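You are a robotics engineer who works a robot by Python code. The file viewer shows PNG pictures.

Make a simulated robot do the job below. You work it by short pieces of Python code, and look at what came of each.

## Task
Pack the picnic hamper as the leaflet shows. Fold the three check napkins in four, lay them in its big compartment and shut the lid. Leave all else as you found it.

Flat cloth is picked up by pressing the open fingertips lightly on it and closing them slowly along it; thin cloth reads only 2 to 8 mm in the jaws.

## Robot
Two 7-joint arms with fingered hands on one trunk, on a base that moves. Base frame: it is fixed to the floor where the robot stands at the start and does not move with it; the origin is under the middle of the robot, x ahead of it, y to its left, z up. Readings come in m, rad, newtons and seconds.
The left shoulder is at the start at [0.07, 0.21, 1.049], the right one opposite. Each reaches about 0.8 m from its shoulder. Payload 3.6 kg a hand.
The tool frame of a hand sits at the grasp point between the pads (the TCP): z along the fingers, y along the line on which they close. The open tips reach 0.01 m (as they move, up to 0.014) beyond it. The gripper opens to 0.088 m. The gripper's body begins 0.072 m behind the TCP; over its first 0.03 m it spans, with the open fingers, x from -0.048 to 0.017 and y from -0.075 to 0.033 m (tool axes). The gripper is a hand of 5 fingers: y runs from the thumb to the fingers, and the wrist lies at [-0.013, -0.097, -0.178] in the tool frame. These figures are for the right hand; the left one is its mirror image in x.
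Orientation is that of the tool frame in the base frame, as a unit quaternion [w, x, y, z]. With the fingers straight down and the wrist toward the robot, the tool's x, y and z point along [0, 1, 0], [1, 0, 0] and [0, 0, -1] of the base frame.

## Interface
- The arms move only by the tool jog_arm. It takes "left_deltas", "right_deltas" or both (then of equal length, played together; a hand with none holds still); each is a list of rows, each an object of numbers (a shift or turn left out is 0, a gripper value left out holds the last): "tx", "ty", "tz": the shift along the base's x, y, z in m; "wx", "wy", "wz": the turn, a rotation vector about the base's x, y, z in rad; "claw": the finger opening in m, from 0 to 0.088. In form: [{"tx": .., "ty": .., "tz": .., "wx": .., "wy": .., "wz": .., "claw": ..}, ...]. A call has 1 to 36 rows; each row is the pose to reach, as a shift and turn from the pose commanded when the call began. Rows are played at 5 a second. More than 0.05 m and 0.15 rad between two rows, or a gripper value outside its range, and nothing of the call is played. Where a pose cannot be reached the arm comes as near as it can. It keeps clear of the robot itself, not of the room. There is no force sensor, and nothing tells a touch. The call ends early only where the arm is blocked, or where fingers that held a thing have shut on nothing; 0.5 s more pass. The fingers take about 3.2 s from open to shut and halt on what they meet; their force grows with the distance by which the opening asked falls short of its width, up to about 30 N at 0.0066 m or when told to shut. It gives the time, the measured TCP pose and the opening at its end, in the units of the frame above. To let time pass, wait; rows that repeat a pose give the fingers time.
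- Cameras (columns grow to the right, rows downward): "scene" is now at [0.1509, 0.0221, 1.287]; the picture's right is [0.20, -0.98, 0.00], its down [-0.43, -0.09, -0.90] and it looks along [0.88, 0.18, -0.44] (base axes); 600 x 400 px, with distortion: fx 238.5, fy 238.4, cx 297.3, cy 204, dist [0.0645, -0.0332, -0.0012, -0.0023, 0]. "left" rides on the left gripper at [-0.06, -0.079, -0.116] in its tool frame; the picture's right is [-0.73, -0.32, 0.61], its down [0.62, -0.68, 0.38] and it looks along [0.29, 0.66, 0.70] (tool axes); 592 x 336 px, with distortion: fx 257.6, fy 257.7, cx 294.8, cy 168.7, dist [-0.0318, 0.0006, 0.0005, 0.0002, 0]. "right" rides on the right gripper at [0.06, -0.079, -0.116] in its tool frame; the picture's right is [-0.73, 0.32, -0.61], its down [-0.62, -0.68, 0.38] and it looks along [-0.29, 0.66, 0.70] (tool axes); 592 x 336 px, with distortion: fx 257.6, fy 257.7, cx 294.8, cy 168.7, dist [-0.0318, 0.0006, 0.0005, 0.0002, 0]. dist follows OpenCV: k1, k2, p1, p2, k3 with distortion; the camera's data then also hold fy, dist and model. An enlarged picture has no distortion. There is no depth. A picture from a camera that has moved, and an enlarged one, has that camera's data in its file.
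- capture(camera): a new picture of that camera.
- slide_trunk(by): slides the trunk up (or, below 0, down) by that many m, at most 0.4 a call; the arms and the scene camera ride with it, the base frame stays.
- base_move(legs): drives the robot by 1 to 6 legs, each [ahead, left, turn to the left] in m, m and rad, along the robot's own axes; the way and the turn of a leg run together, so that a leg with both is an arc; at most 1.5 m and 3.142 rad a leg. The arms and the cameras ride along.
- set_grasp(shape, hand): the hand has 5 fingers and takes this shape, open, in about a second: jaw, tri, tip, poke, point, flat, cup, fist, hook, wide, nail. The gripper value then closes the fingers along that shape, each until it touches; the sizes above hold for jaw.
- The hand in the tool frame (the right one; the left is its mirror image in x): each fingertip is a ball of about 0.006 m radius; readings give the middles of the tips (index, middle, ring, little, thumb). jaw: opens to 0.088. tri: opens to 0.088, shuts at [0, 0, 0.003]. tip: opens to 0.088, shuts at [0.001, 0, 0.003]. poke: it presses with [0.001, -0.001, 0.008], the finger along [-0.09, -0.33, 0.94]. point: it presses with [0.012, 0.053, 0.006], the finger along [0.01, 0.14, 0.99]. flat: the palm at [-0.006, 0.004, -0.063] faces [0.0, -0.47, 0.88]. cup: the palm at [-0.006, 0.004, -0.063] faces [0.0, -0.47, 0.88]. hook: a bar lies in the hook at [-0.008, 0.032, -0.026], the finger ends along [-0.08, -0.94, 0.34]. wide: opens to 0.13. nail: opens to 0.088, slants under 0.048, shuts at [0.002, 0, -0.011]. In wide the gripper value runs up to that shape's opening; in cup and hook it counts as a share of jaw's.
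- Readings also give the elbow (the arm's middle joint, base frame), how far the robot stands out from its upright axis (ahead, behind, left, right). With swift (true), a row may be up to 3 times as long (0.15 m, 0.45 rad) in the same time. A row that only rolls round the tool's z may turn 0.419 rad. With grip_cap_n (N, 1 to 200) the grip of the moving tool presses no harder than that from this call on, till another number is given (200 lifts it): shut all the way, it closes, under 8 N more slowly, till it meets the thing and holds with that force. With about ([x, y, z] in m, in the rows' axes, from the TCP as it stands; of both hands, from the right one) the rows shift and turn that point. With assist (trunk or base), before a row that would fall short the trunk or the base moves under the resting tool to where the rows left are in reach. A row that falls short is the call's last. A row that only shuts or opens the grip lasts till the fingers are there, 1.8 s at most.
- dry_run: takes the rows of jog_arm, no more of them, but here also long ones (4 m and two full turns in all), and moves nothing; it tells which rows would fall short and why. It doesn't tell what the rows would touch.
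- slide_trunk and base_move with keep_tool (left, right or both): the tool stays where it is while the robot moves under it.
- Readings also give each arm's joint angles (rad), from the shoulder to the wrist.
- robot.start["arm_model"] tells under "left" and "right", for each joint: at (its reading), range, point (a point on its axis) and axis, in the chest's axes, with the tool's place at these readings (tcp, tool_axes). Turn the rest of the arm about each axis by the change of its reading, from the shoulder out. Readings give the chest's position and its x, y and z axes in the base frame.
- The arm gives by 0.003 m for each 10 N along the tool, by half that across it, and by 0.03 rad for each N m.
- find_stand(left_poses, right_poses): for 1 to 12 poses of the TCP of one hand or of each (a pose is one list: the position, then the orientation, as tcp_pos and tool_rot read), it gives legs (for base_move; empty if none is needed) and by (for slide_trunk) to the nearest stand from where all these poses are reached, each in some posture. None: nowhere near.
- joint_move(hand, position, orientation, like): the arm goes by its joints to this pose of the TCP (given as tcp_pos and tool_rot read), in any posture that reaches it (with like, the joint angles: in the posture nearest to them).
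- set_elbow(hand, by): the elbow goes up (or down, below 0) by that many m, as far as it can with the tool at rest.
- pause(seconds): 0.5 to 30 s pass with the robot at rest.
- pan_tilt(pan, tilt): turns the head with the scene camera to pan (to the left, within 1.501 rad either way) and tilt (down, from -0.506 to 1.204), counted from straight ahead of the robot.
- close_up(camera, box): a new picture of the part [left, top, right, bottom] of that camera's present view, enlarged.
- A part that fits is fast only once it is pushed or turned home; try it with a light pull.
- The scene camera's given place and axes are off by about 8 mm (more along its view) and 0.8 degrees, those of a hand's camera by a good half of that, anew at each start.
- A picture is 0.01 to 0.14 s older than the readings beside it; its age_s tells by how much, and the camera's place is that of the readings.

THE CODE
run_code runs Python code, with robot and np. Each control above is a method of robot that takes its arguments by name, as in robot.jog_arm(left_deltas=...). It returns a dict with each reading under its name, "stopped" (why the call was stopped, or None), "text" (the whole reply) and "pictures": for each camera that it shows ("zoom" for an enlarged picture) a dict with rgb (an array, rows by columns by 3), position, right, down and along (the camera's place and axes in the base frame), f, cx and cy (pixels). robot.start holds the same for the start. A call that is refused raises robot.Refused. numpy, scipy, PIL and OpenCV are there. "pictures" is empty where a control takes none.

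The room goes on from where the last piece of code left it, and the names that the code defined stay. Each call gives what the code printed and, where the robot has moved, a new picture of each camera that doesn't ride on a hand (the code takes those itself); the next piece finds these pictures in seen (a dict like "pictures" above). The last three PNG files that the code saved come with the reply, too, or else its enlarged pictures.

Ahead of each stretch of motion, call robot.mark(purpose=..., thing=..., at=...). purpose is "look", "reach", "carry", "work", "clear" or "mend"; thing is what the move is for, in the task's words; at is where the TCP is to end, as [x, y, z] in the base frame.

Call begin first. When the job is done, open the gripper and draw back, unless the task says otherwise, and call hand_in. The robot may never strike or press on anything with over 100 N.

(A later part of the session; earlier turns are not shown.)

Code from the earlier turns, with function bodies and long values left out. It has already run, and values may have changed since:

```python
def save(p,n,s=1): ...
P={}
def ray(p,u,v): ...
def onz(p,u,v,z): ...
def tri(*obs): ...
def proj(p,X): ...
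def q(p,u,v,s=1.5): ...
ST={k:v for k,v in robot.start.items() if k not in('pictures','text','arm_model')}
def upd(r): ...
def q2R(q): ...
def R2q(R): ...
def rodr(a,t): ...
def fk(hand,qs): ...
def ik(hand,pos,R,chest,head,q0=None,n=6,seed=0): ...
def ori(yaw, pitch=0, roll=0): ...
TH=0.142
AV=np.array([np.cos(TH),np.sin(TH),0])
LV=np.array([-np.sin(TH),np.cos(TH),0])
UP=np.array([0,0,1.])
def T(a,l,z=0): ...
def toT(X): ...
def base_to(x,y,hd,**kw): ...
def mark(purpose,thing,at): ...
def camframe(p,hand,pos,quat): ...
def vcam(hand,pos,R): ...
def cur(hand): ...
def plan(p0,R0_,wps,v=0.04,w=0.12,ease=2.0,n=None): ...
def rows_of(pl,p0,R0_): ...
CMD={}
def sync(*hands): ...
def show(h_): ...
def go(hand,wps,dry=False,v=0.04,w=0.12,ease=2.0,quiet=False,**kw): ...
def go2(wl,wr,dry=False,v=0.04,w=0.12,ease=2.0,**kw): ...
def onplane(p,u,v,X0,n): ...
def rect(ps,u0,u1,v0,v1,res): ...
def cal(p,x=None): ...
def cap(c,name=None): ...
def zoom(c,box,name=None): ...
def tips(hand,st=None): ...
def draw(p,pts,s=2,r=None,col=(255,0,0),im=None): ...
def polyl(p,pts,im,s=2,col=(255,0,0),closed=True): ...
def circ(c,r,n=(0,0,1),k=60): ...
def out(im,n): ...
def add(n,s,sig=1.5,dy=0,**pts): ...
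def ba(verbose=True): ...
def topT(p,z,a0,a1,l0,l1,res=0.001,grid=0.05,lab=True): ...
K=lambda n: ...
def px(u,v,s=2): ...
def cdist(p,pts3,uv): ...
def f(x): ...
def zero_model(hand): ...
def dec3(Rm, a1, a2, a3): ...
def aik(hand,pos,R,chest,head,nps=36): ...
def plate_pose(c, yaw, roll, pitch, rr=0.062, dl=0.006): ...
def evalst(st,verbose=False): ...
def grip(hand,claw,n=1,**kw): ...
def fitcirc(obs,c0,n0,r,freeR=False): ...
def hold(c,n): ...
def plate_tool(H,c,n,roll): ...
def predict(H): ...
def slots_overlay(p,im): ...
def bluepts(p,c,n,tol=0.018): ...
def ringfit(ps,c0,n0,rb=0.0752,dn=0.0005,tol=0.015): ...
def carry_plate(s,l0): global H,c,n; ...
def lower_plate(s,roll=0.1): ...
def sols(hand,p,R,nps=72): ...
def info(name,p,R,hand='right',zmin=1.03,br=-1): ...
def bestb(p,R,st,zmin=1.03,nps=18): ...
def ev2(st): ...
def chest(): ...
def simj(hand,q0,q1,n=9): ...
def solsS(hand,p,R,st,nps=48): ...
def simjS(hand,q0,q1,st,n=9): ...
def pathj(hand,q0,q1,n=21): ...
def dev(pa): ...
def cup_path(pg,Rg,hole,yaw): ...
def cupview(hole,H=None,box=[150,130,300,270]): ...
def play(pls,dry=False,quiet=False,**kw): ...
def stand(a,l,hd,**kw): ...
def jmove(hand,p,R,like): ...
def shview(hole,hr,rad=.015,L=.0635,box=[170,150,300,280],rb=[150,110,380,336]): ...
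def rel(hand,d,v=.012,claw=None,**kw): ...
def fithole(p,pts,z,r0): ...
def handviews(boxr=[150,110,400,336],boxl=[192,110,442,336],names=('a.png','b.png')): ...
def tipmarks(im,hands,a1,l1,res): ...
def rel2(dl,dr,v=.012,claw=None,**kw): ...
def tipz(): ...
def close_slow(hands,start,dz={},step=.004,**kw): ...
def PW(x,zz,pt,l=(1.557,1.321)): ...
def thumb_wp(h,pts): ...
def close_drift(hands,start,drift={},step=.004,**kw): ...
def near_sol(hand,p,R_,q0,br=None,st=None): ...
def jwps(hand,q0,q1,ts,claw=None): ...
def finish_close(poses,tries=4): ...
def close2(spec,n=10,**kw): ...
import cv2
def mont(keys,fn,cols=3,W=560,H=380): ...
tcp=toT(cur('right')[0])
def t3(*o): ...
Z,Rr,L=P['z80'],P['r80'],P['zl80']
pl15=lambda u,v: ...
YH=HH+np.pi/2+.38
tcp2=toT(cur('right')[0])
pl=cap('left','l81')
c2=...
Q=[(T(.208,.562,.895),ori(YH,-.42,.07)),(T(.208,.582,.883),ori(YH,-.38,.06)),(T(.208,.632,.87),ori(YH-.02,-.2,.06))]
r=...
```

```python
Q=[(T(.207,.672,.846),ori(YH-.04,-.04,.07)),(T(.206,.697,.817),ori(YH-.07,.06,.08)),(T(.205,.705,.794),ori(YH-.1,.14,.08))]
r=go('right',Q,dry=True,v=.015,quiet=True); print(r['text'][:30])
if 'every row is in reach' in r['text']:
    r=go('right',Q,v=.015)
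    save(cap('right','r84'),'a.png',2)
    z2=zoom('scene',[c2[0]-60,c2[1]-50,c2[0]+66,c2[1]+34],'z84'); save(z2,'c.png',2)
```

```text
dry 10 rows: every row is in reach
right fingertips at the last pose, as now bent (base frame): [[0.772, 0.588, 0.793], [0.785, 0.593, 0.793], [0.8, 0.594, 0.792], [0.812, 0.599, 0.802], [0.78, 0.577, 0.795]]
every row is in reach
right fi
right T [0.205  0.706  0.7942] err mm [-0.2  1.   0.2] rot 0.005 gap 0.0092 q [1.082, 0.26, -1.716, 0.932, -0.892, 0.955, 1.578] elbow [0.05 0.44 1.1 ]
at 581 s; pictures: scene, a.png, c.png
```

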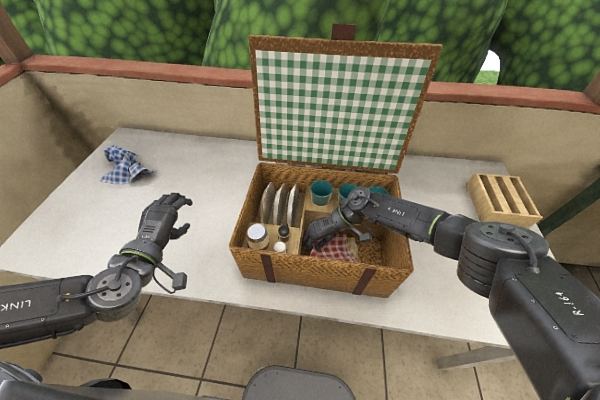

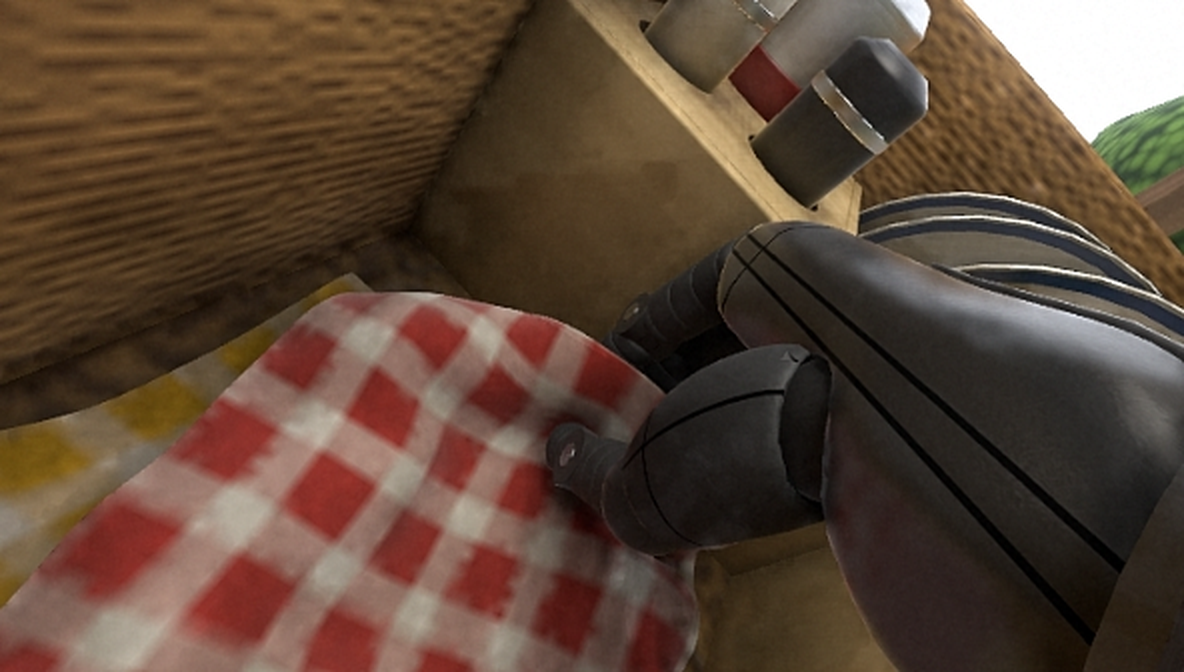

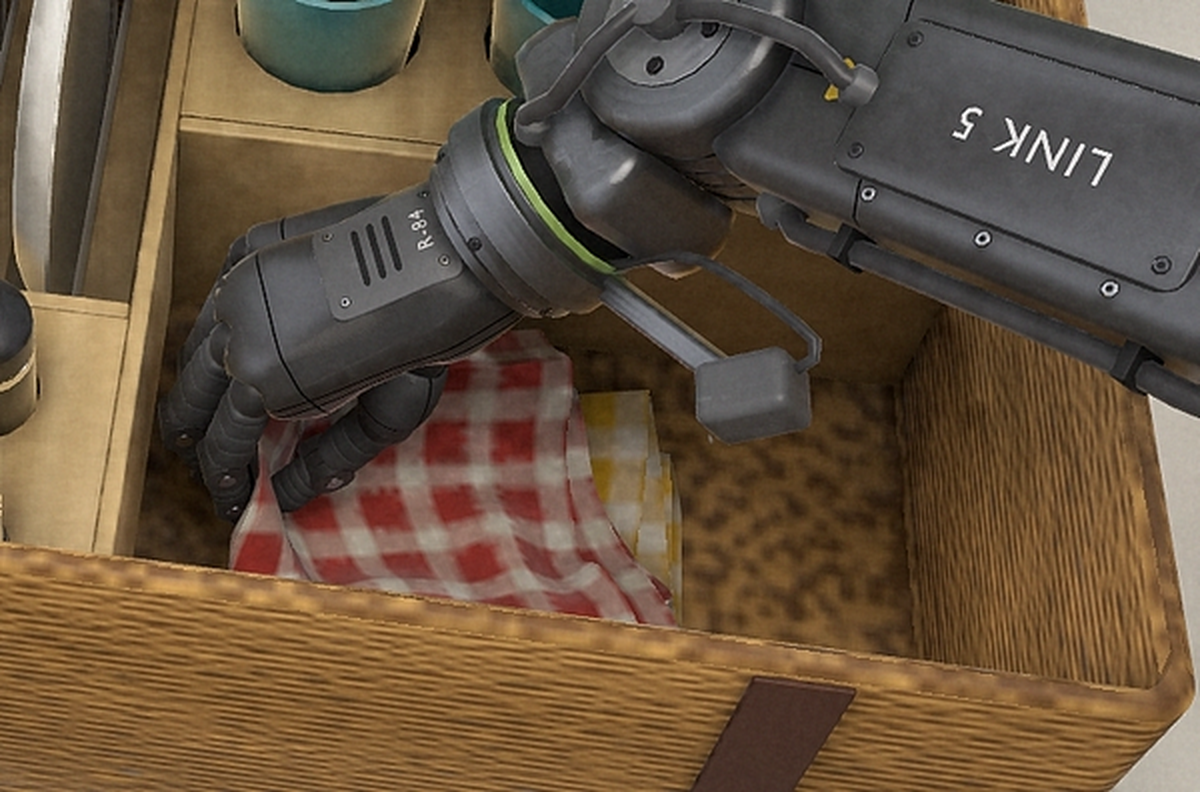

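```python
mark('clear','red check napkin',T(.2,.665,1.02))
p_,R_=CMD['right'][:2]
pls=[(p_+dl*LV+dz*UP,R_,.03) for dl,dz in [(-.001,0),(-.002,.001),(-.003,.002),(-.004,.005),(-.004,.011)]]
pls+=plan(pls[-1][0],R_,[(T(.204,.70,.85),R_,.03,.014),(T(.203,.692,.91),ori(YH-.15,.1,.05),.03,.025),(T(.2,.665,1.02),ori(YH-.25,0,.0),.04,.035)],ease=1)
r=play({'right':pls},dry=True,quiet=True); print(r['text'][:30])
if 'every row is in reach' in r['text']:
    r=play({'right':pls})
    z=zoom('right',[130,130,400,336],'zr85'); out(z['rgb'],'a.png')
    z2=zoom('scene',[c2[0]-60,c2[1]-50,c2[0]+66,c2[1]+34],'z85'); save(z2,'b.png',2)
    out(topT(cap('right','r85'),0.775,0.09,0.31,0.49,0.77,res=0.0003,grid=0.025),'c.png')
```

```text
dry 15 rows: every row is in reach
right fingertips at the last pose, as now bent (base frame): [[0.775, 0.549, 1.017], [0.788, 0.551, 1.018], [0.803, 0.551, 1.019], [0.814, 0.555, 1.03], [0.78, 0.538, 1.021]]
every row is in reach
right fi
right T [0.1998 0.6662 1.02  ] err mm [-0.4  1.2  0. ] rot 0.006 gap 0.0391 q [1.651, 0.614, -1.831, 1.691, -1.045, 0.869, 2.286] elbow [0.05 0.34 1.26]
at 585 s; pictures: scene, a.png, b.png, c.png
```

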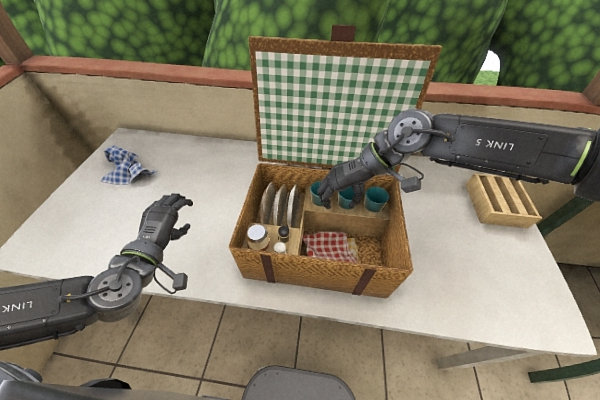

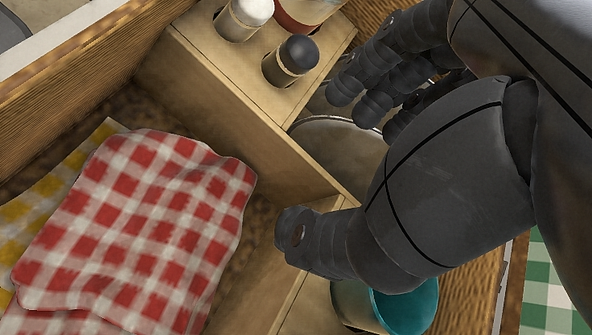

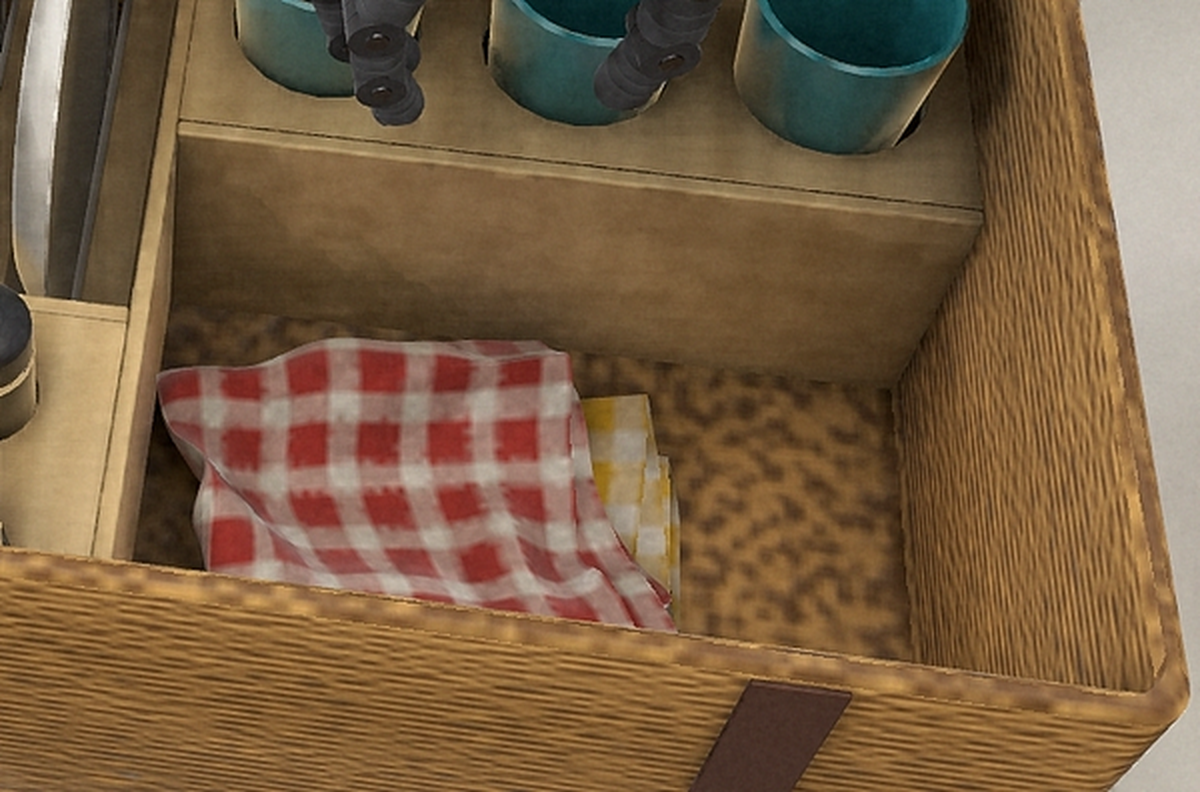

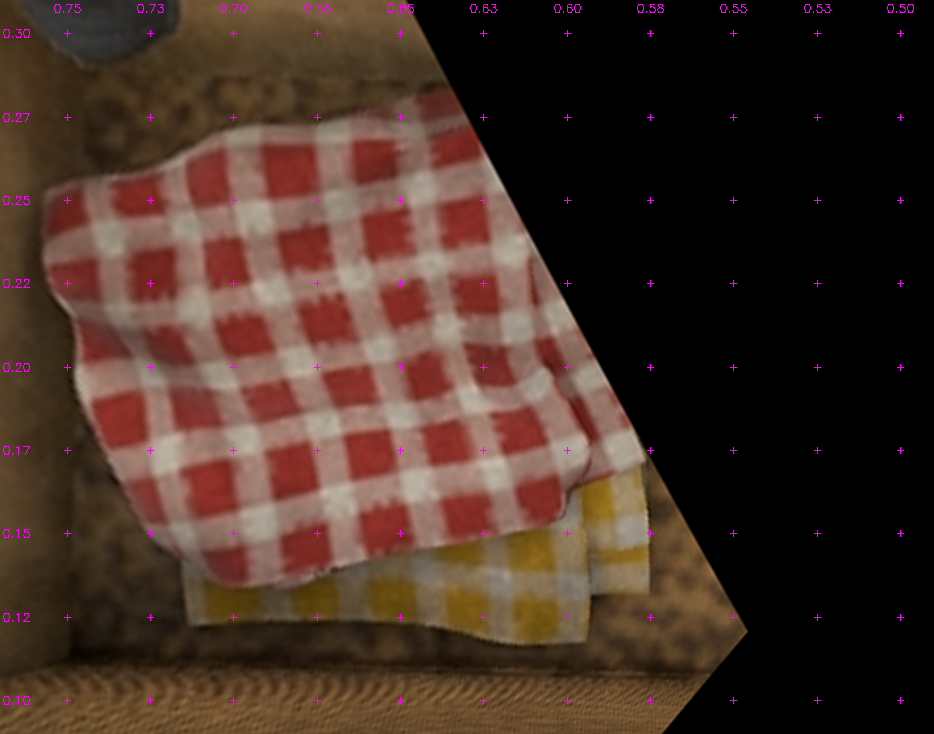

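```python
def sweep(p1,p2,a0,a1,l0,l1,zs,res=.0006,win=41):
    best=None
    S=[]
    for z_ in zs:
        A=topT(p1,z_,a0,a1,l0,l1,res,0).astype(np.float32);B=topT(p2,z_,a0,a1,l0,l1,res,0).astype(np.float32)
        f=lambda I: (I[...,1]+1)/(I.sum(2)+3) if False else np.log(I[...,1]+8)
        A=f(A);B=f(B)
        A-=cv2.GaussianBlur(A,(0,0),12);B-=cv2.GaussianBlur(B,(0,0),12)
        bl=lambda X:cv2.blur(X,(win,win))
        S.append(bl(A*B)/np.sqrt(bl(A*A)*bl(B*B)+1e-8))
    S=np.array(S);return np.array(zs)[S.argmax(0)],S.max(0)
zs=np.arange(.757,.815,.002)
H,Sc=sweep(P['z85'],P['zr85'],.17,.28,.59,.76,zs)
for a_ in (.26,.24,.22,.205):
    print(a_,[ '%.3f(%.1f)'%(H[int((.28-a_)/.0006),int((.76-l_)/.0006)],Sc[int((.28-a_)/.0006),int((.76-l_)/.0006)]) for l_ in (.73,.71,.69,.67,.65,.63)])
print(chest())
```

```text
0.26 ['0.797(0.1)', '0.813(0.2)', '0.809(0.2)', '0.807(0.3)', '0.809(0.4)', '0.811(0.2)']
0.24 ['0.813(0.3)', '0.811(0.6)', '0.813(0.6)', '0.813(0.2)', '0.811(0.5)', '0.809(0.6)']
0.22 ['0.759(0.4)', '0.805(0.7)', '0.805(0.8)', '0.809(0.5)', '0.801(0.5)', '0.799(0.5)']
0.205 ['0.783(0.0)', '0.795(0.6)', '0.803(0.6)', '0.799(0.6)', '0.801(0.6)', '0.797(0.6)']
(array([0.3066, 0.5162, 1.2472]), 0.121)
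at 585 s; pictures: none, as the robot has not moved
```

```python
zs=np.arange(.745,.83,.002)
def rep(p1,p2,As,Ls,a0=.15,a1=.29,l0=.51,l1=.76):
    H,Sc=sweep(p1,p2,a0,a1,l0,l1,zs)
    for a_ in As:
        print(a_,[ '%.3f(%.1f)'%(H[int((a1-a_)/.0006),int((l1-l_)/.0006)],Sc[int((a1-a_)/.0006),int((l1-l_)/.0006)]) for l_ in Ls])
print('yellow alone'); rep(P['z81'],P['r29'],(.245,.23,.215),(.70,.68,.66,.64,.62,.60))
print('yellow alone 2'); rep(P['z82'],P['r82'],(.23,.215),(.70,.68,.66,.64))
print('red'); rep(P['z85'],P['r85'],(.26,.245,.23,.215,.2),(.73,.71,.69,.67,.65,.63))
save(P['r85'],'a.png',2)
```

```text
yellow alone
0.245 ['0.745(0.5)', '0.791(0.8)', '0.791(0.8)', '0.777(0.4)', '0.829(0.1)', '0.829(0.4)']
0.23 ['0.751(0.5)', '0.805(0.6)', '0.803(0.5)', '0.807(0.3)', '0.813(0.2)', '0.785(0.3)']
0.215 ['0.809(0.4)', '0.813(0.4)', '0.771(0.3)', '0.769(0.2)', '0.785(0.2)', '0.749(0.1)']
yellow alone 2
0.23 ['0.791(0.3)', '0.763(0.3)', '0.777(0.3)', '0.755(0.3)']
0.215 ['0.789(0.2)', '0.789(0.3)', '0.787(0.3)', '0.777(0.4)']
red
0.26 ['0.797(0.1)', '0.815(0.2)', '0.827(0.4)', '0.809(0.3)', '0.809(0.5)', '0.811(0.2)']
0.245 ['0.809(0.3)', '0.813(0.7)', '0.819(0.6)', '0.809(0.2)', '0.813(0.5)', '0.813(0.6)']
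0.23 ['0.759(0.4)', '0.809(0.7)', '0.807(0.8)', '0.811(0.6)', '0.811(0.7)', '0.805(0.5)']
0.215 ['0.757(0.5)', '0.805(0.7)', '0.805(0.7)', '0.803(0.5)', '0.801(0.6)', '0.799(0.5)']
0.2 ['0.829(0.3)', '0.797(0.6)', '0.801(0.6)', '0.803(0.6)', '0.801(0.6)', '0.801(0.6)']
at 585 s; pictures: a.png
```

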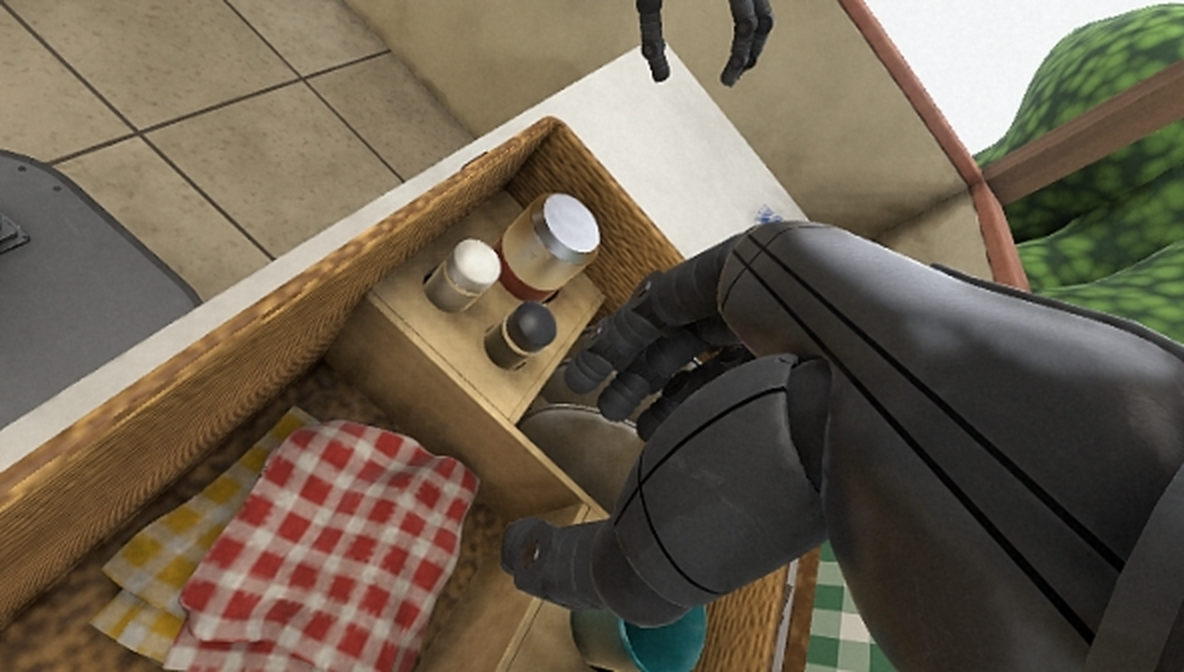

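```python
def t3a(*o):
    X,e=tri(*o); return np.round(toT(X),3),e
print('Y near-left',t3a((P['r82'],*px(636,138)),(P['r83'],*px(487,232)),(P['r84'],*px(351,273)),(P['r85'],*px(293,405))))
print('Y near-right top',t3a((P['r83'],*px(242,355)),(P['r85'],*px(103,568))))
print('Y near-right low',t3a((P['r83'],*px(216,413)),(P['r85'],*px(92,624)),(P['r81'],*px(260,497))))
print('Y far-right',t3a((P['z81'],*px(648,480)),(P['r81'],*px(390,630))))
print('R far-left',t3a((P['z85'],*px(160,378)),(P['r85'],*px(478,482))))
z=zoom('right',[40,190,260,336],'zr85b'); out(cv2.resize(z['rgb'],None,fx=2,fy=2,interpolation=cv2.INTER_CUBIC),'a.png')
z=zoom('scene',[300,225,365,268],'z85b'); out(cv2.resize(z['rgb'],None,fx=2,fy=2,interpolation=cv2.INTER_CUBIC),'b.png')
```

```text
Y near-left (array([0.12 , 0.706, 0.772]), [0.003, 0.0003, 0.0024, 0.0015])
Y near-right top (array([0.113, 0.585, 0.754]), [0.0001, 0.0001])
Y near-right low (array([0.13 , 0.565, 0.761]), [0.0002, 0.0003, 0.0003])
Y far-right (array([0.271, 0.579, 0.767]), [0.003, 0.003])
R far-left (array([0.256, 0.752, 0.765]), [0.0034, 0.0034])
at 585 s; pictures: a.png, b.png
```

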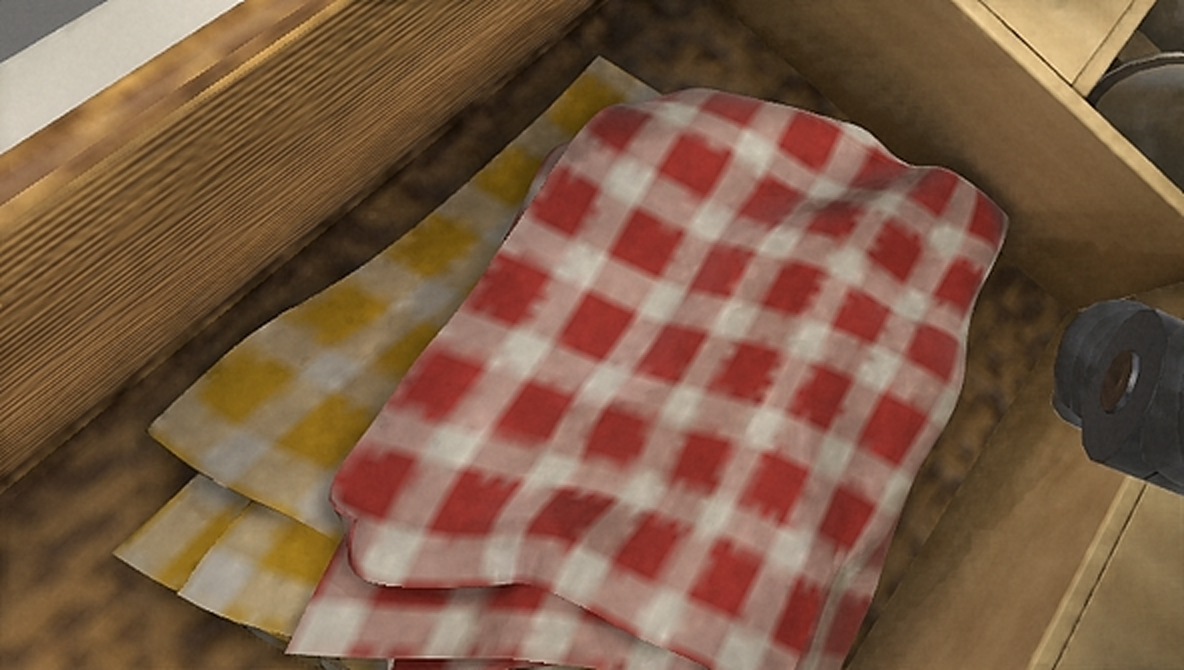

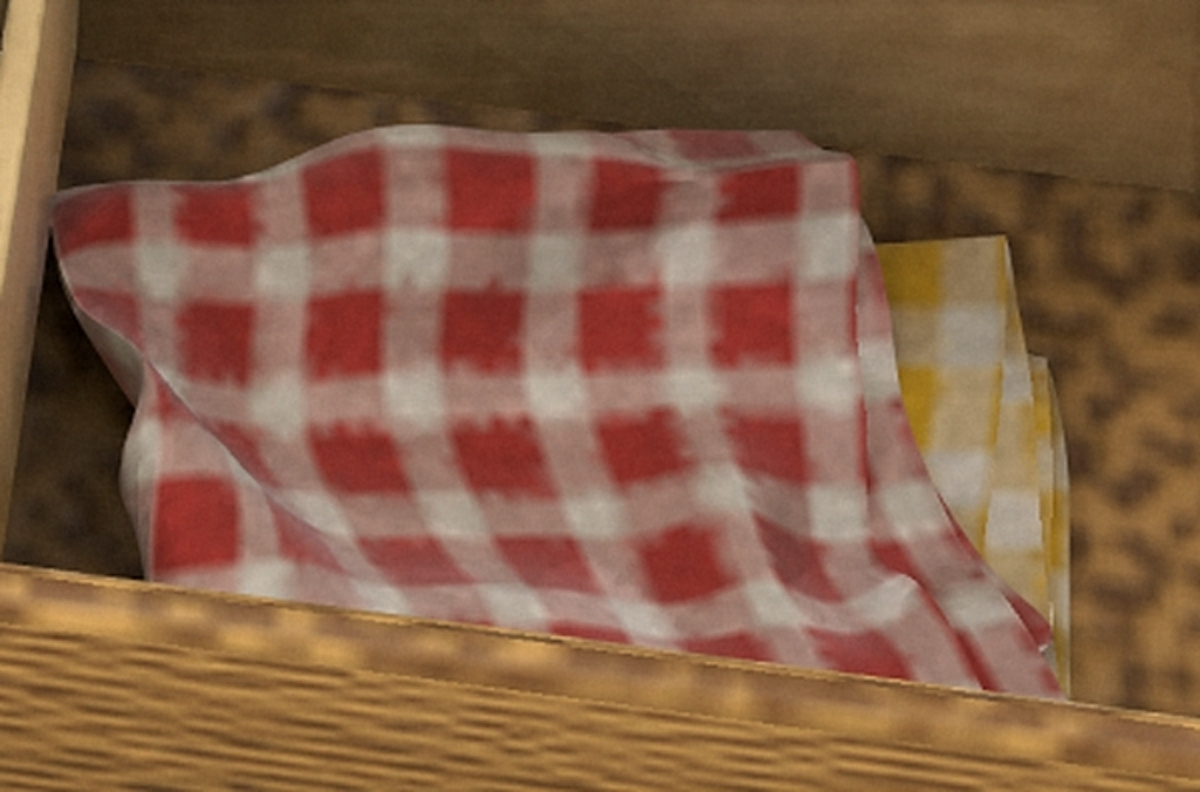

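```python
A,B=P['z85b'],P['zr85b']
for a_,b_ in [((52,205),(1007,215)),((160,268),(945,240)),((280,260),(905,300)),((412,268),(878,368)),((555,255),(828,455)),((277,410),(847,265)),((410,400),(818,332)),((555,400),(768,425)),((695,395),(720,510)),((455,512),(740,315)),((598,518),(682,408)),((728,492),(642,497)),((905,578),(500,588))]:
    print(a_,t3a((A,*px(*a_)),(B,*px(*b_))))
```

```text
(52, 205) (array([0.254, 0.753, 0.768]), [0.003, 0.003])
(160, 268) (array([0.241, 0.732, 0.771]), [0.0042, 0.0042])
(280, 260) (array([0.243, 0.71 , 0.773]), [0.0061, 0.0061])
(412, 268) (array([0.247, 0.688, 0.771]), [0.0041, 0.0041])
(555, 255) (array([0.25 , 0.663, 0.774]), [0.0059, 0.0059])
(277, 410) (array([0.221, 0.709, 0.763]), [0.0041, 0.0041])
(410, 400) (array([0.226, 0.687, 0.765]), [0.0033, 0.0033])
(555, 400) (array([0.232, 0.661, 0.758]), [0.0039, 0.0039])
(695, 395) (array([0.235, 0.637, 0.76 ]), [0.004, 0.004])
(455, 512) (array([0.204, 0.678, 0.768]), [0.004, 0.004])
(598, 518) (array([0.209, 0.652, 0.76 ]), [0.0049, 0.0049])
(728, 492) (array([0.216, 0.63 , 0.763]), [0.0053, 0.0053])
(905, 578) (array([0.201, 0.6  , 0.767]), [0.0064, 0.0064])
at 585 s; pictures: none, as the robot has not moved
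```

```python
mark('reach','blue check napkin',T(.42,1.52,.76))
r=stand(-0.22,1.28,-0.02); show('left'); show('right')
p=cap('scene','s86'); c=proj(p,np.array([T(.5,1.47,.77)]))[0]
z2=zoom('scene',[c[0]-45,c[1]-30,c[0]+45,c[1]+30],'z86'); save(z2,'a.png',2)
out(topT(z2,0.755,0.37,0.66,1.32,1.64,res=0.0003,grid=0.025),'b.png')
save(cap('left','l86'),'c.png',2)
```

```text
base None [0.2791, 1.0784, 0.116] [-0.222   1.2726]
left T [0.208  1.5732 0.9894] err mm [0. 0. 0.] rot 0.0 gap 0.0398 q [-0.515, 1.445, -0.351, 2.382, -0.925, -1.012, 2.039] elbow [-0.14  1.79  1.19]
right T [0.2553 1.2322 1.0201] err mm [0. 0. 0.] rot 0.0 gap 0.0391 q [1.651, 0.614, -1.831, 1.689, -1.045, 0.869, 2.286] elbow [0.11 0.9  1.26]
at 588 s; pictures: scene, a.png, b.png, c.png
```

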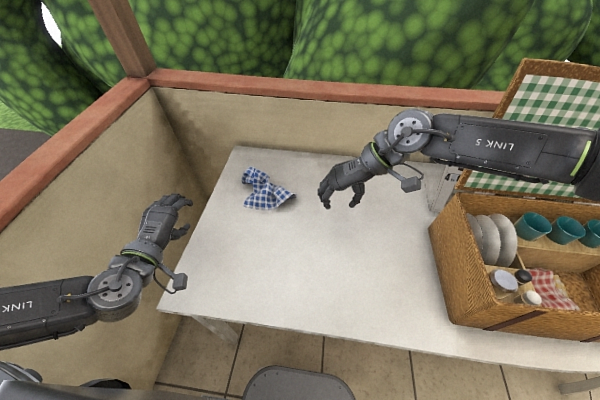

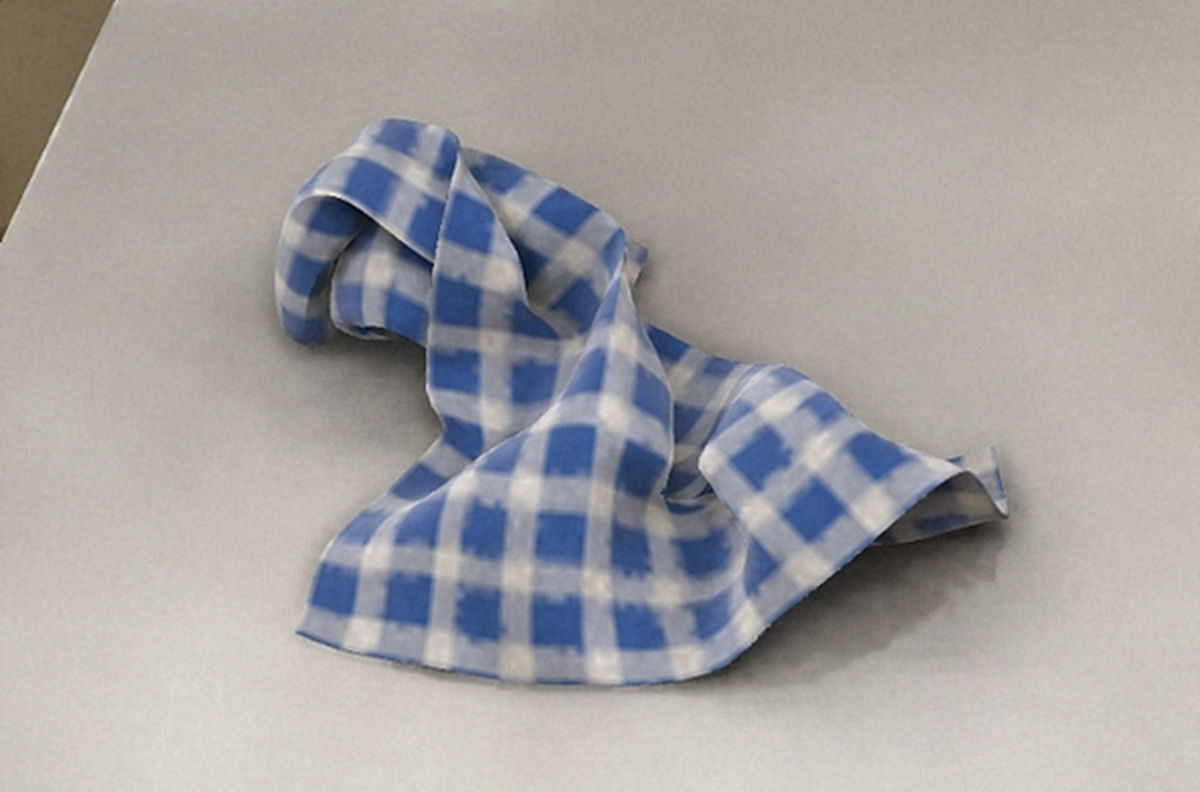

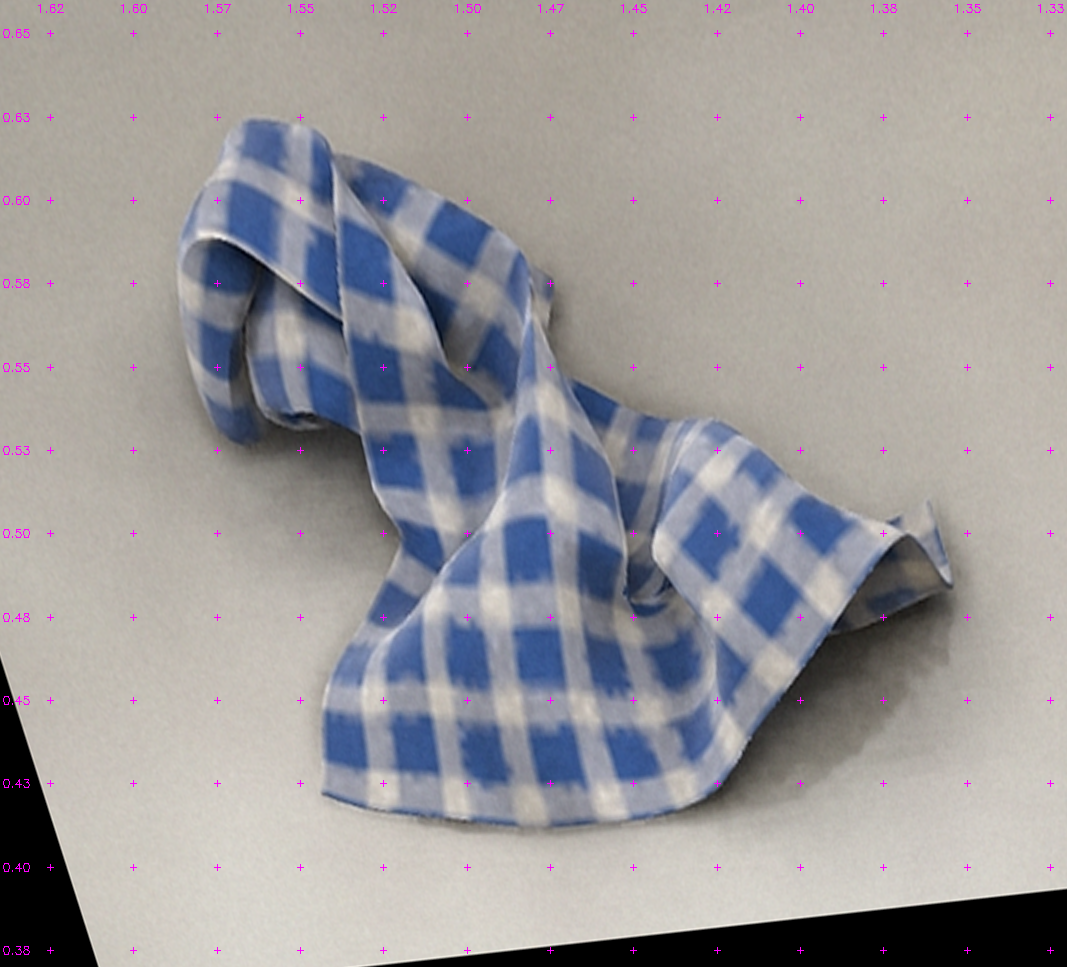

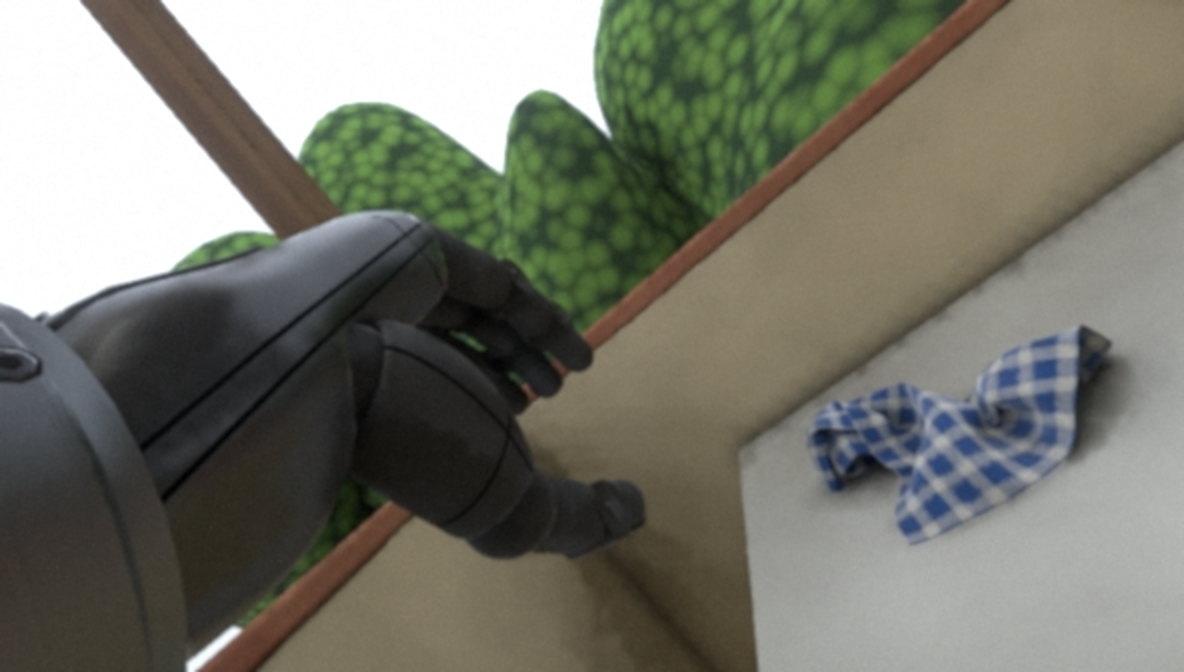

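```python
pc=T(.447,1.514,.7585)
for yw in (.68,.55,.4):
    RL=ori(TH+yw,.02)
    wl=[(T(.36,1.54,.90),ori(TH+yw*.6,.35),.036),(pc+.05*UP,RL,.036)]
    r=go('left',wl+[(pc,RL,.036)],dry=True,v=.035,quiet=True); print(yw,r['text'][:160])
    if 'every row is in reach' in r['text']: break
if 'every row is in reach' in r['text']:
    mark('reach','blue check napkin (its free corner)',pc)
    r=go('left',wl,v=.035)
    pl=cap('left','l87'); save(pl,'a.png',2)
    out(tipmarks(topT(pl,0.755,0.38,0.58,1.34,1.60,res=0.0003,grid=0.025),['left'],.58,1.60,.0003),'b.png')
```

```text
dry 13 rows: every row is in reach
left fingertips at the last pose, as now bent (base frame): [[0.929, 1.427, 0.756], [0.918, 1.437, 0.756], [0.908, 1.446, 0.759], [0.9, 1.456, 0.77], [0.889, 1.391, 0.756]]
0.68 every row is in reach
left fingertips at the last pose, as now bent (base frame): [[0.929, 1.427, 0.756], [0.918, 1.437, 0.756], [0.908, 1.446, 0.759], [0.9, 1.
left T [0.4473 1.5125 0.809 ] err mm [ 0.5 -1.4  0.5] rot 0.006 gap 0.036 q [0.768, 0.223, -0.632, 0.843, -0.038, -1.129, 1.166] elbow [0.08 1.53 1.05]
at 591 s; pictures: scene, a.png, b.png
```

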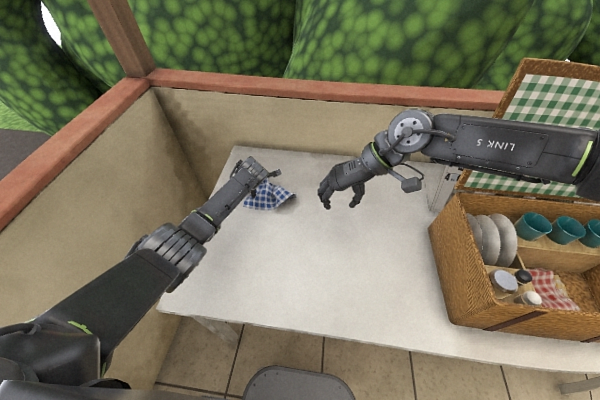

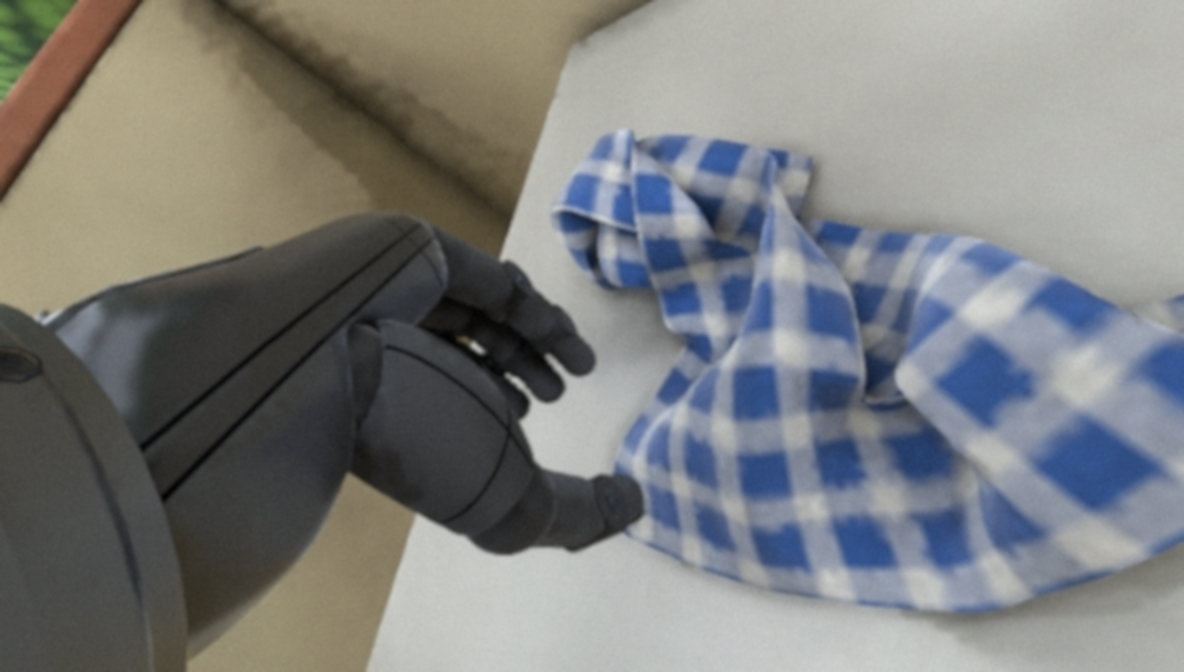

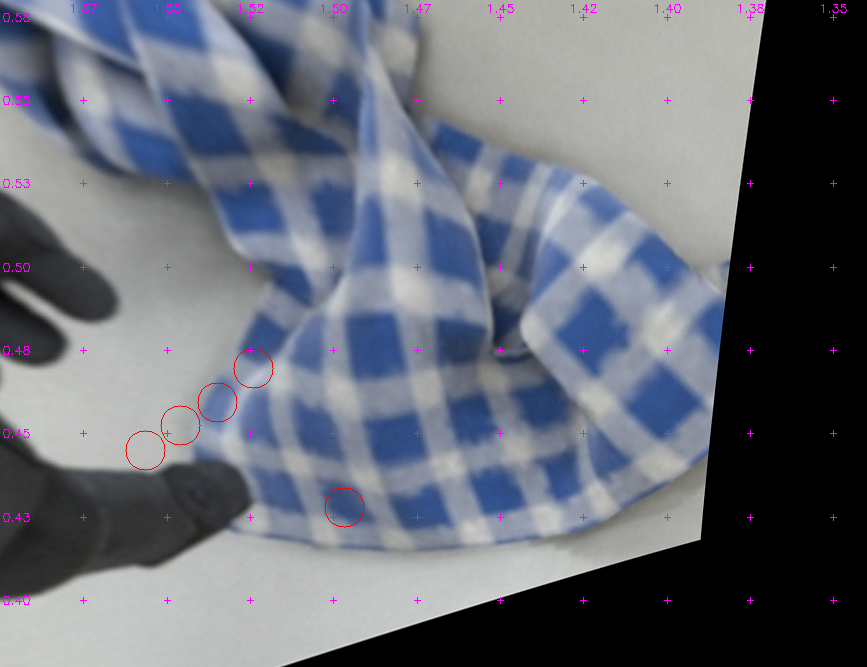

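```python
pc=T(.444,1.5145,.7585)
r=go('left',[(pc+.014*UP,RL,.036,.02),(pc,RL,.036,.008)]); tz=[toT(t)[2] for t in tips('left')]; print(np.round(tz,4))
if r['ok'] and abs(min(tz[:2])-tz[4])<0.0018:
    r=close2({'left':(.036,0)},n=8,grip_cap_n=15)
    z=zoom('left',[192,110,470,336],'zl88'); out(draw(z,tips('left')[[0,1,4]],r=.006),'a.png')
    mark('work','blue check napkin (lift by the corner to open it)',T(.30,1.45,1.13))
    r=go('left',[(T(.442,1.513,.80),RL,None,.014),(T(.43,1.505,.85),ori(TH+.55,.15),None,.025)]); print(r['stopped'],ST['left_finger_gap'])
    save(cap('left','l89'),'b.png',2)
```

```text
left T [0.4446 1.5127 0.7604] err mm [ 0.8 -1.7  1.9] rot 0.006 gap 0.0364 q [0.812, 0.134, -0.648, 0.538, -0.093, -0.915, 1.229] elbow [0.09 1.5  1.05]
[0.7581 0.7576 0.7603 0.7715 0.757 ]
left T [0.4446 1.513  0.7597] err mm [ 0.8 -1.4  1.2] rot 0.006 gap 0.0088 q [0.81, 0.134, -0.649, 0.539, -0.096, -0.913, 1.232] elbow [0.09 1.5  1.05]
left 0.0088 [[0.4552, 1.5145, 0.7573], [0.4477, 1.5266, 0.7576], [0.435, 1.5347, 0.759], [0.4282, 1.546, 0.7706], [0.4437, 1.5109, 0.7598]]
left T [0.4297 1.5033 0.8506] err mm [-0.1 -1.7  0.6] rot 0.005 gap 0.0054 q [0.644, 0.356, -0.679, 1.248, -0.077, -1.225, 1.148] elbow [0.05 1.57 1.03]
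None 0.0054
at 598 s; pictures: scene, a.png, b.png
```

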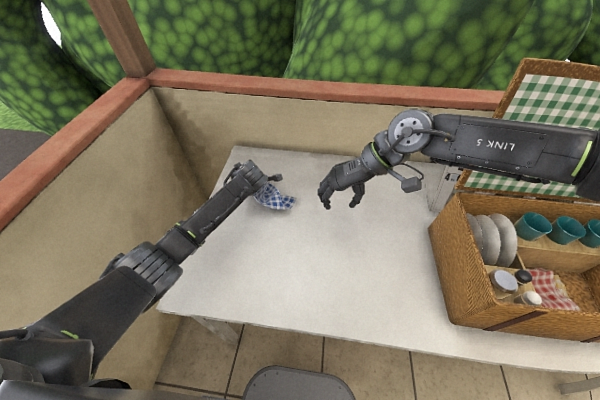

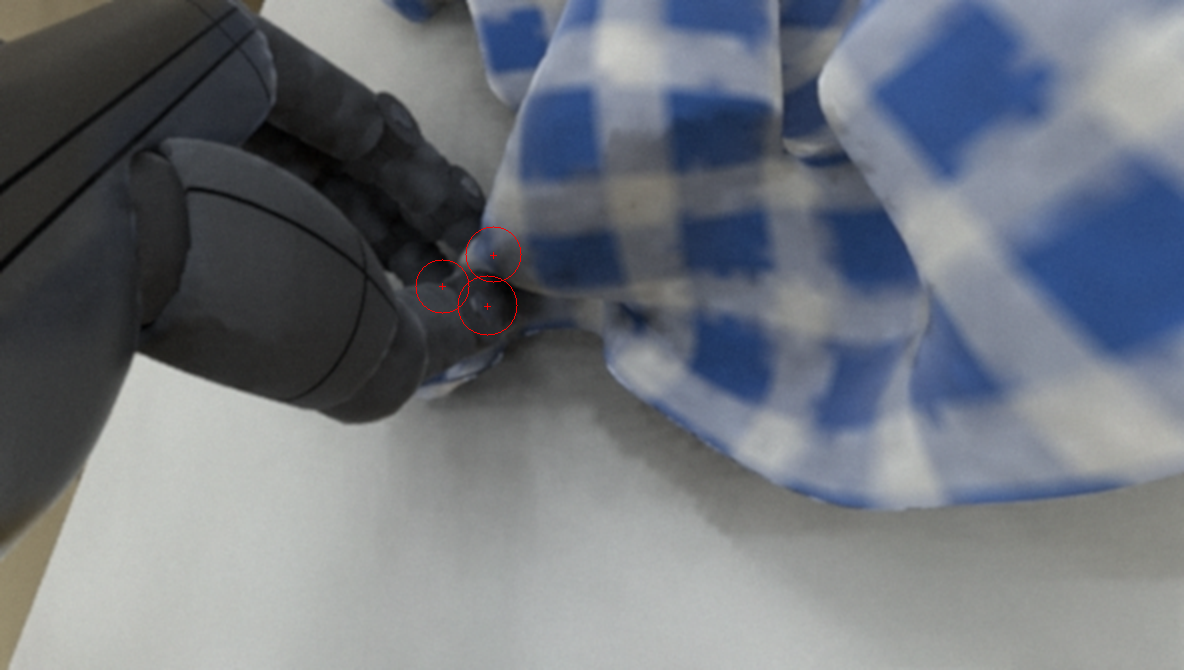

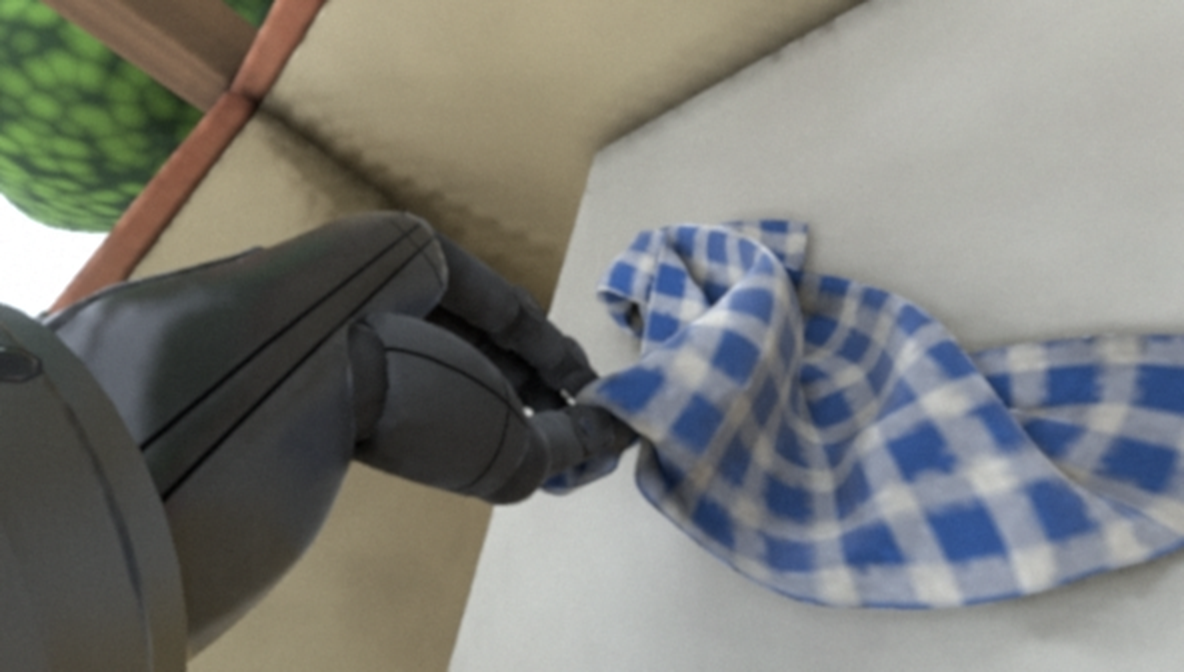

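```python
wl=[(T(.40,1.49,.98),ori(TH+.35,.45)),(T(.33,1.45,1.15),ori(TH+.1,.9))]
wr=[(T(.25,1.2,.98),ori(TH+1.55,.15)),(T(.24,1.17,.93),ori(TH+1.4,.35),.036)]
r=go2(wl,wr,dry=True,v=.035,quiet=True); print(r['text'][:200])
if 'every row is in reach' in r['text']:
    r=go2(wl,wr,v=.035)
    p=cap('scene'); c=proj(p,np.array([T(.33,1.43,.98)]))[0]
    z2=zoom('scene',[c[0]-90,c[1]-60,c[0]+90,c[1]+70],'z90'); save(z2,'a.png',2)
    save(cap('right','r90'),'b.png',2); save(cap('left','l90'),'c.png',2)
```

```text
dry 12 rows: every row is in reach
left fingertips at the last pose, as now bent (base frame): [[0.811, 1.329, 1.156], [0.806, 1.342, 1.156], [0.798, 1.354, 1.153], [0.788, 1.364, 1.161], [0.8, 1.33, 1.149]]
right fingertips at the last pose, as now bent (base frame): [[0.747, 1.067, 0.936], [0.761, 1.067, 0.935], [0.775, 1.066, 0.938], [0.788, 1.064, 0.949], [0.75, 1.017, 0.919]]
every row is in reach
left fingertips at the last pose, as now bent (base frame): [[0.811, 1.329, 1.156], [0.806, 1.342, 1.156], [0.798, 1.354, 1.153], [0.788, 1.364, 1.161], [0.8, 1.33, 1.149]]
right
left T [0.3298 1.4484 1.1506] err mm [ 0.  -1.6  0.6] rot 0.001 gap 0.0048 q [0.56, 0.726, -0.672, 2.351, -0.316, -1.332, 1.031] elbow [0.   1.67 1.06]
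right T [0.2401 1.1685 0.9303] err mm [ 0.3 -1.5  0.3] rot 0.003 gap 0.036 q [1.204, 0.948, -1.676, 1.768, -0.855, 0.531, 1.874] elbow [0.03 0.83 1.17]
at 604 s; pictures: scene, a.png, b.png, c.png
```

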